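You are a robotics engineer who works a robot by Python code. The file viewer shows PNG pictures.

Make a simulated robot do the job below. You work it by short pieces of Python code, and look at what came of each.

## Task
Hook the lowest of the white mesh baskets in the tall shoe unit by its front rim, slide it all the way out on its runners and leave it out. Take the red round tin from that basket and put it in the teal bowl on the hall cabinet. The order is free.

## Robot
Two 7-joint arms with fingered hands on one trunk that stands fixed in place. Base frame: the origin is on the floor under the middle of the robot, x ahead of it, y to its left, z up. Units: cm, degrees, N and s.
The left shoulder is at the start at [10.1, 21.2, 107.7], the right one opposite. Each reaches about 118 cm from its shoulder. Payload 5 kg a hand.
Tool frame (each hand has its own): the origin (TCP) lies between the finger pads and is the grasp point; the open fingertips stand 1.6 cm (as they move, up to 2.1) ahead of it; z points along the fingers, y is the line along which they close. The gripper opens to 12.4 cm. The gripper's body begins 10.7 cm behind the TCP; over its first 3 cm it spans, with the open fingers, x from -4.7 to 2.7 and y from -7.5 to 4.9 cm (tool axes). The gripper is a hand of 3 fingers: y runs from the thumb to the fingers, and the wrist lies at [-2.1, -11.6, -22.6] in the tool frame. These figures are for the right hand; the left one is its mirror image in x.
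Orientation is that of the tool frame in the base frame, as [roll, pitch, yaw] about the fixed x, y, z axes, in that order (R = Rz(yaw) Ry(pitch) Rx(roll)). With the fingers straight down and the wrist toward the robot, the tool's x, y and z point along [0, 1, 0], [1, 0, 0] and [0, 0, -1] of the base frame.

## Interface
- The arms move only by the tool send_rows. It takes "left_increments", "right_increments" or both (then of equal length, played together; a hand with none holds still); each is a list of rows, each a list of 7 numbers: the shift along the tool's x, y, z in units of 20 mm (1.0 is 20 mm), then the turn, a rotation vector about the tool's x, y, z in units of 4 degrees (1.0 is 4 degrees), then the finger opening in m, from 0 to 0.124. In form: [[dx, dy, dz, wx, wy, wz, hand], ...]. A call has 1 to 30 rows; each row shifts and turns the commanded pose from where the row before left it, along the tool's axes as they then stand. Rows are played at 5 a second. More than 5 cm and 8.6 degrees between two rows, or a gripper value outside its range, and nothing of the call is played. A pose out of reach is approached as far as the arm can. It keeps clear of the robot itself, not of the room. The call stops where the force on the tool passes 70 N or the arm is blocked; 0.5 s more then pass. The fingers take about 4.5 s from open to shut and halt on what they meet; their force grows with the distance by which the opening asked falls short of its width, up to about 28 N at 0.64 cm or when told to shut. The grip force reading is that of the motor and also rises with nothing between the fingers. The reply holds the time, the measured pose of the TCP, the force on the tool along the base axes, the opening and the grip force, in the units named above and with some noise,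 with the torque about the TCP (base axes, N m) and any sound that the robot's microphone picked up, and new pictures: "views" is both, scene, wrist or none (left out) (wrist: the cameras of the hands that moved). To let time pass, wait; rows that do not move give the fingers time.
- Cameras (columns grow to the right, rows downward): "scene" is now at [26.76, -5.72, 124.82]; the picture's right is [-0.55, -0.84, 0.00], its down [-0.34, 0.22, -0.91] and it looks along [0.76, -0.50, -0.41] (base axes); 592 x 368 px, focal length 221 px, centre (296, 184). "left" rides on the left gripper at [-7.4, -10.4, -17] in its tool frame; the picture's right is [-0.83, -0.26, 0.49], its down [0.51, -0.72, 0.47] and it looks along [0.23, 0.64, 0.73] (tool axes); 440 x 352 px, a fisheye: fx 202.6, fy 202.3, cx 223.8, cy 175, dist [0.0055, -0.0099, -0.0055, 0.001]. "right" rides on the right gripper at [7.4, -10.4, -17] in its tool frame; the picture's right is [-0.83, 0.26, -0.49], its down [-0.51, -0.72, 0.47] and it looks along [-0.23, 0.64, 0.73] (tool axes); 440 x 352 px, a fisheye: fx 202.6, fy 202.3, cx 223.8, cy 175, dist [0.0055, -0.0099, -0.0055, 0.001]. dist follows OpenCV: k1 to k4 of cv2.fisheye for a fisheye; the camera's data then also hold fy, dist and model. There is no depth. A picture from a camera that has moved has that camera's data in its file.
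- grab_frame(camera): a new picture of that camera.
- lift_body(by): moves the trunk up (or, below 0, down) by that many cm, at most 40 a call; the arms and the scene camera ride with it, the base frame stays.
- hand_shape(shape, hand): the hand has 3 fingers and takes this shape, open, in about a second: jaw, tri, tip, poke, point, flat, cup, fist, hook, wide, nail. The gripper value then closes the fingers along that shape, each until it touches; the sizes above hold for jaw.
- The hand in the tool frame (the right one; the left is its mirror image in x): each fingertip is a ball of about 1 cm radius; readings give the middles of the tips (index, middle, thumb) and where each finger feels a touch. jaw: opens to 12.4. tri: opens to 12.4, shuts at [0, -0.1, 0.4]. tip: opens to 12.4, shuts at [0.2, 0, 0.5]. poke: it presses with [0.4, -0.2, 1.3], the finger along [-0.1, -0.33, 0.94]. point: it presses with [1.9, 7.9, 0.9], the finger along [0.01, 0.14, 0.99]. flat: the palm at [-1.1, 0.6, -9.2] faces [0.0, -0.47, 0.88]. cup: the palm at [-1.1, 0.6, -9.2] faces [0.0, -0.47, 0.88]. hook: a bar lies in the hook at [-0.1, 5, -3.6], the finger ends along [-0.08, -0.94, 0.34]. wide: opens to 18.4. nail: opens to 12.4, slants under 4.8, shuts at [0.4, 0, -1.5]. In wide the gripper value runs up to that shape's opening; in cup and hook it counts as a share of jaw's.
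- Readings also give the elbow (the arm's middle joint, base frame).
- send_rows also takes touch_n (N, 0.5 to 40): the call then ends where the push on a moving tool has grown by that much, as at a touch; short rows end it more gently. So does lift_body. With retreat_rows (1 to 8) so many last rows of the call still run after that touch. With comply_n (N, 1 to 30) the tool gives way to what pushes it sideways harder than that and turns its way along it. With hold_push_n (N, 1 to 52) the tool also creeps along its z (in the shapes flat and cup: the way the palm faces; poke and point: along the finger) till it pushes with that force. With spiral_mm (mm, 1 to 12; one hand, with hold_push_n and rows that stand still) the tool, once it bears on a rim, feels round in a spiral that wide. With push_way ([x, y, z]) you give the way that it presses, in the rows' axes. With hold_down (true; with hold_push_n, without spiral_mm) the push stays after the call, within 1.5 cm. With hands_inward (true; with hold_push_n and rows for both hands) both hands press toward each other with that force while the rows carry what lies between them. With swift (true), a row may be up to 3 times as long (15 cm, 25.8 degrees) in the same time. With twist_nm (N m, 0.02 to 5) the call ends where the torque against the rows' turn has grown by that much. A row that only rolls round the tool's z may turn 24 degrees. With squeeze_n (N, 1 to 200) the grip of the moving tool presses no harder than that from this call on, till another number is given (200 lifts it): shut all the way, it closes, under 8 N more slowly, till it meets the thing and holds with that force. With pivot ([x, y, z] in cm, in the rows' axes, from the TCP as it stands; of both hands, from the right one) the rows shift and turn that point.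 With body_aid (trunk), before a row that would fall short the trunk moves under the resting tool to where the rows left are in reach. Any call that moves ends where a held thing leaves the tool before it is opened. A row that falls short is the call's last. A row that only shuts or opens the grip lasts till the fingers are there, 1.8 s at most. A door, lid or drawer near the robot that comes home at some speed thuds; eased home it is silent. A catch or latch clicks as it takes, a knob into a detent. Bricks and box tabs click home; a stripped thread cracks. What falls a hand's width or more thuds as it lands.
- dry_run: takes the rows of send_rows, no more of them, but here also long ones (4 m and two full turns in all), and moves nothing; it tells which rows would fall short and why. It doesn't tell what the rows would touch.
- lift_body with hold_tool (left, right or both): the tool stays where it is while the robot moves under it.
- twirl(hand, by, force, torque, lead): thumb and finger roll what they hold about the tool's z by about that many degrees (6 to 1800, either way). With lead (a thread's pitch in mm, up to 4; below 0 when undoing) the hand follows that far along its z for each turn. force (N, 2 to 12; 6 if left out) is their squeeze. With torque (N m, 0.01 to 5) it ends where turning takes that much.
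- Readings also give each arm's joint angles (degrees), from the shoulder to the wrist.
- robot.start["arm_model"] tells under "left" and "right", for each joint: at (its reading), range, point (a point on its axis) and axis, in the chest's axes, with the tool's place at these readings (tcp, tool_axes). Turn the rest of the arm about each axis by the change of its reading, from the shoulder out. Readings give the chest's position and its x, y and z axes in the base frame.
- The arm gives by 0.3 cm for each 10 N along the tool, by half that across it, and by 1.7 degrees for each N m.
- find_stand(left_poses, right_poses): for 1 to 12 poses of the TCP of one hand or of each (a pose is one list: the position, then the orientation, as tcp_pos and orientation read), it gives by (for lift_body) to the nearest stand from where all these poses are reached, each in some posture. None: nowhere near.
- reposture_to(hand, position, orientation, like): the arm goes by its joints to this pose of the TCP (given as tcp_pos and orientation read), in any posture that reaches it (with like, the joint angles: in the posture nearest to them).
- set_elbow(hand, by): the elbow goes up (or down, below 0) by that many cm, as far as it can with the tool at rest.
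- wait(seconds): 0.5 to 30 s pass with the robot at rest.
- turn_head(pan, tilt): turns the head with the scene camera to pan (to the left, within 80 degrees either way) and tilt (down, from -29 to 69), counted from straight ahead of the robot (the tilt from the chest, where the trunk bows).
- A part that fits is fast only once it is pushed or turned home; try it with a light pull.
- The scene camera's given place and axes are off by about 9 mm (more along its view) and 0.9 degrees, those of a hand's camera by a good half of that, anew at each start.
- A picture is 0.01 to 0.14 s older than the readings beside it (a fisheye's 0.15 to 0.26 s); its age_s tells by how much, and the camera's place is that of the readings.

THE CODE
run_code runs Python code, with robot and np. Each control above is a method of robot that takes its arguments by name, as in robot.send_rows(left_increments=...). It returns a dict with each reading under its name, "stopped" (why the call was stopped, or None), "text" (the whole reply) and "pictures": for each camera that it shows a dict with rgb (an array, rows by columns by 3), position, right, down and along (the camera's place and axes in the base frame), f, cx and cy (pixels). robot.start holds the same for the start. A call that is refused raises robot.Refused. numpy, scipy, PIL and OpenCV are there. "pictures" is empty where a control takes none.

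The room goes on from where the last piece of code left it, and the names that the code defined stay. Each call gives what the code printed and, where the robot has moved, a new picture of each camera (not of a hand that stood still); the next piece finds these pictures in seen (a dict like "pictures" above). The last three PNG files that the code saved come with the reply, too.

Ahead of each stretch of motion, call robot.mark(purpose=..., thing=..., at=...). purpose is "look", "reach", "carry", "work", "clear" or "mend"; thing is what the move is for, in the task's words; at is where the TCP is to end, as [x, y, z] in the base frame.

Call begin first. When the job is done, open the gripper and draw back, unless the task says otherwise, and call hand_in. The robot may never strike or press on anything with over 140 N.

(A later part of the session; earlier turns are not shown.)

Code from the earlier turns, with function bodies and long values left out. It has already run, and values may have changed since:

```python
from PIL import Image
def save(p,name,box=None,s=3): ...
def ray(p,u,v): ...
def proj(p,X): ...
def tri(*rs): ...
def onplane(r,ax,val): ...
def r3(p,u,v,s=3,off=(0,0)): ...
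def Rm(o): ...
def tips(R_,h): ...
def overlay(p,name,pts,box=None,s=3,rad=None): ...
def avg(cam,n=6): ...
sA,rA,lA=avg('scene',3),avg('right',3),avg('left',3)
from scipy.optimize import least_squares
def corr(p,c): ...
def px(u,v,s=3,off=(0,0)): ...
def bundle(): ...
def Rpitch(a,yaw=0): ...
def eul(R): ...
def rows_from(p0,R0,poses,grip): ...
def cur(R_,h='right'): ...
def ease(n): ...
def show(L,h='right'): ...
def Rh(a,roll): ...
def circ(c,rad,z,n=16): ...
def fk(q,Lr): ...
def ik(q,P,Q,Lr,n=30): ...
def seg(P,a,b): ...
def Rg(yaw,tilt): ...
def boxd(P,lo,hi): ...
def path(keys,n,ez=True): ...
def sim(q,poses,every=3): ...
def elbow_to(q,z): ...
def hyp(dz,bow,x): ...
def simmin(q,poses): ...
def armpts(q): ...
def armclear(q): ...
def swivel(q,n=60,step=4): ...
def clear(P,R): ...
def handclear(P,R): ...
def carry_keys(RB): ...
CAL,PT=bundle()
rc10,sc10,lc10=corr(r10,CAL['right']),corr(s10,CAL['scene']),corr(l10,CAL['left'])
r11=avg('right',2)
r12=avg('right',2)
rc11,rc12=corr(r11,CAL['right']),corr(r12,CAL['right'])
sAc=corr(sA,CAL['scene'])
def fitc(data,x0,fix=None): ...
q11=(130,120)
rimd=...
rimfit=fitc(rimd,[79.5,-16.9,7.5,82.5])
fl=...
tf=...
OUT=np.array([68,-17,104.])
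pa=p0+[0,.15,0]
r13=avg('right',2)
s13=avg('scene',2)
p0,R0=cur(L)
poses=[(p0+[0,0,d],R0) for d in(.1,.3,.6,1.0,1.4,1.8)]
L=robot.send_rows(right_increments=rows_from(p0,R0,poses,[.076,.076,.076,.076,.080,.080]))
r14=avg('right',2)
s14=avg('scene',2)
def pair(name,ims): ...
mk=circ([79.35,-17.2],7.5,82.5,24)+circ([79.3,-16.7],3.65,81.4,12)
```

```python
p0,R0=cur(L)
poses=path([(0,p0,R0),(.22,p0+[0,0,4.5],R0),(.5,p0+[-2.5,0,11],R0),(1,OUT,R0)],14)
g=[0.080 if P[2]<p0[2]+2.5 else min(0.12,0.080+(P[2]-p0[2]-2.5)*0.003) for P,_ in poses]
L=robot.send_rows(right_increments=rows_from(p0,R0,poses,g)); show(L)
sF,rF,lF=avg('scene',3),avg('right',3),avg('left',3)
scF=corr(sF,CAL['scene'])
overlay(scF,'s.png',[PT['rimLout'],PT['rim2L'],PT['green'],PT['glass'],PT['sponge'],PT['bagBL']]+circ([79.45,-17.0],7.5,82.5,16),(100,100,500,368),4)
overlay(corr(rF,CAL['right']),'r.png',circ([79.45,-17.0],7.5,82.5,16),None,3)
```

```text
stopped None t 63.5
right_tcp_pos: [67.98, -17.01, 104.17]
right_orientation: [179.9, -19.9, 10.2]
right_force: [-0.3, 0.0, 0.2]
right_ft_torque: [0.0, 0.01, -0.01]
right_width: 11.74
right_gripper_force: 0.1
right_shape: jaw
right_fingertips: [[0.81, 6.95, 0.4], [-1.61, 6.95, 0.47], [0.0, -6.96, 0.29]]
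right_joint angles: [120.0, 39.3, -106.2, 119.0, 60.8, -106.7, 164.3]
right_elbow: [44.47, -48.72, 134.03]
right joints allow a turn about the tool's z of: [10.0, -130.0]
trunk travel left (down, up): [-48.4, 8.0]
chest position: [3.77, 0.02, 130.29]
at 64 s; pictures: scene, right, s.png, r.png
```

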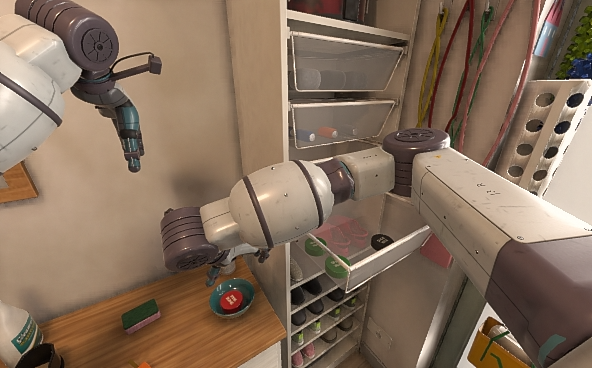

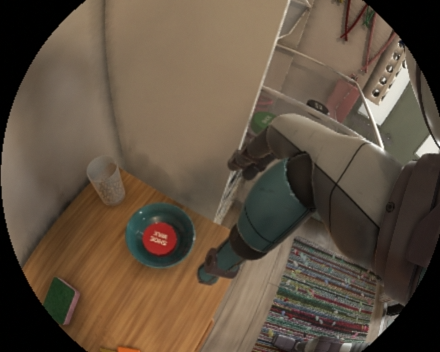

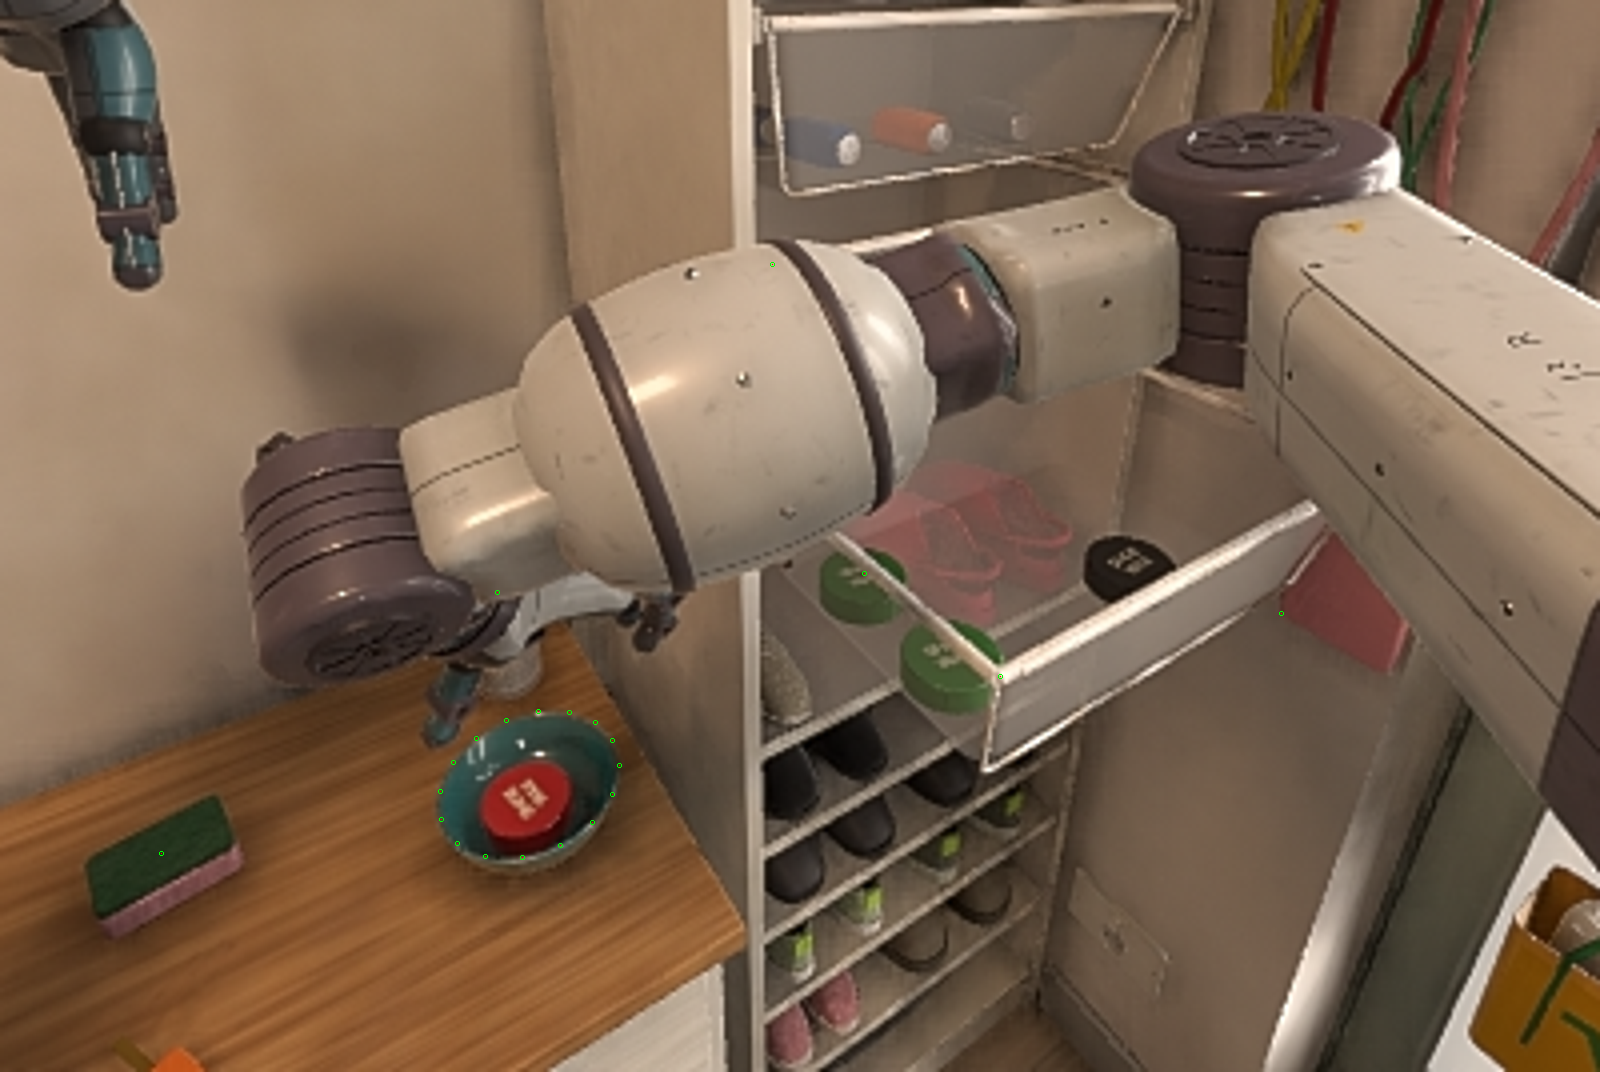

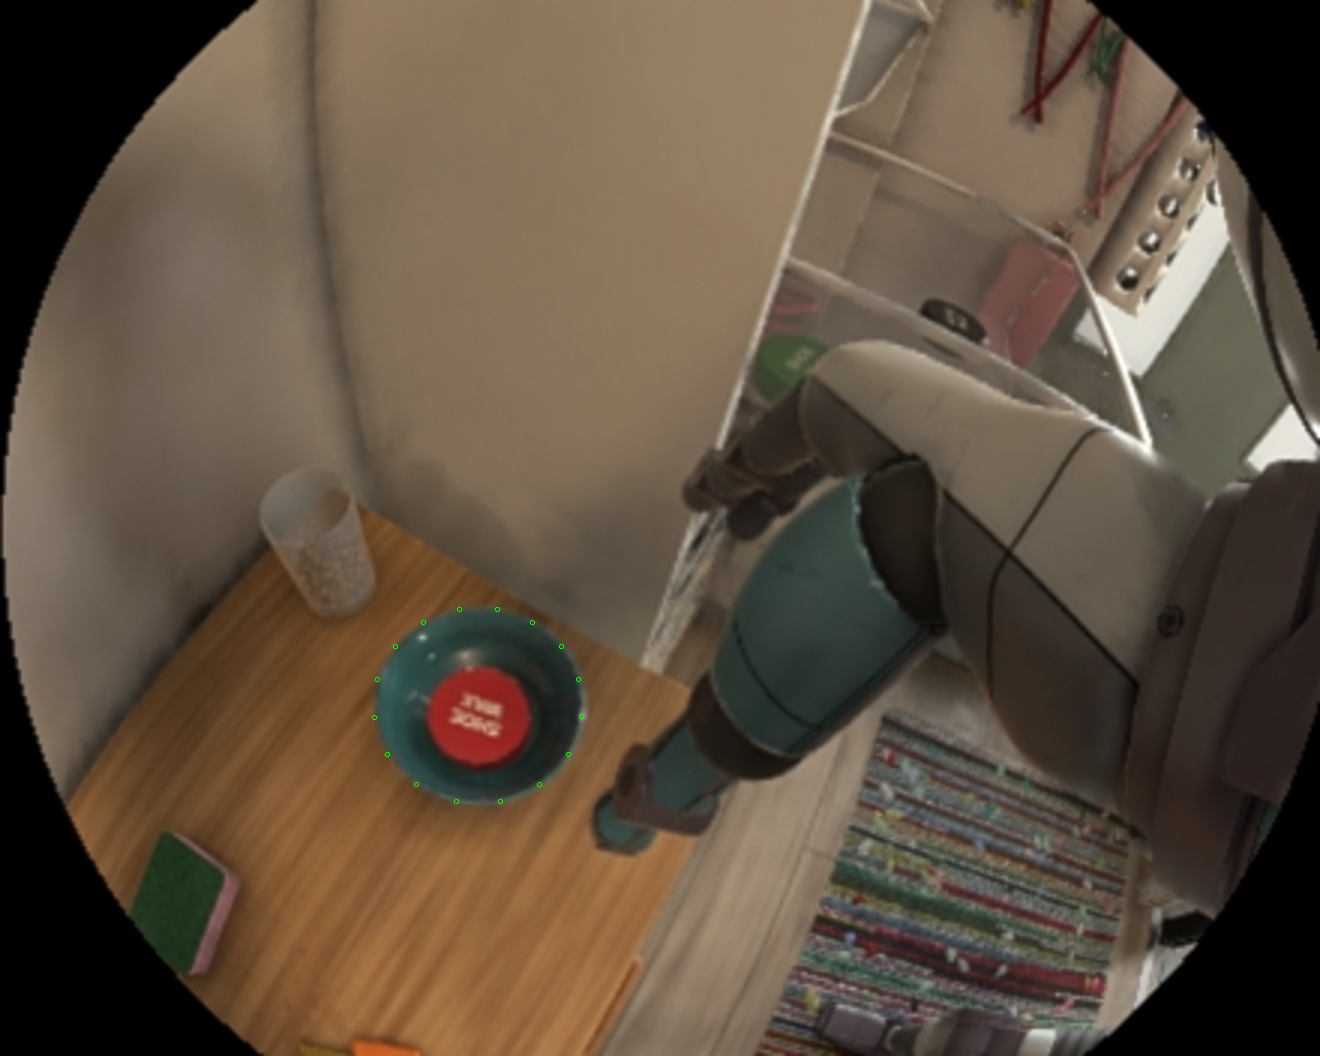

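Request:
hand_in()

```text
Handed in.
```

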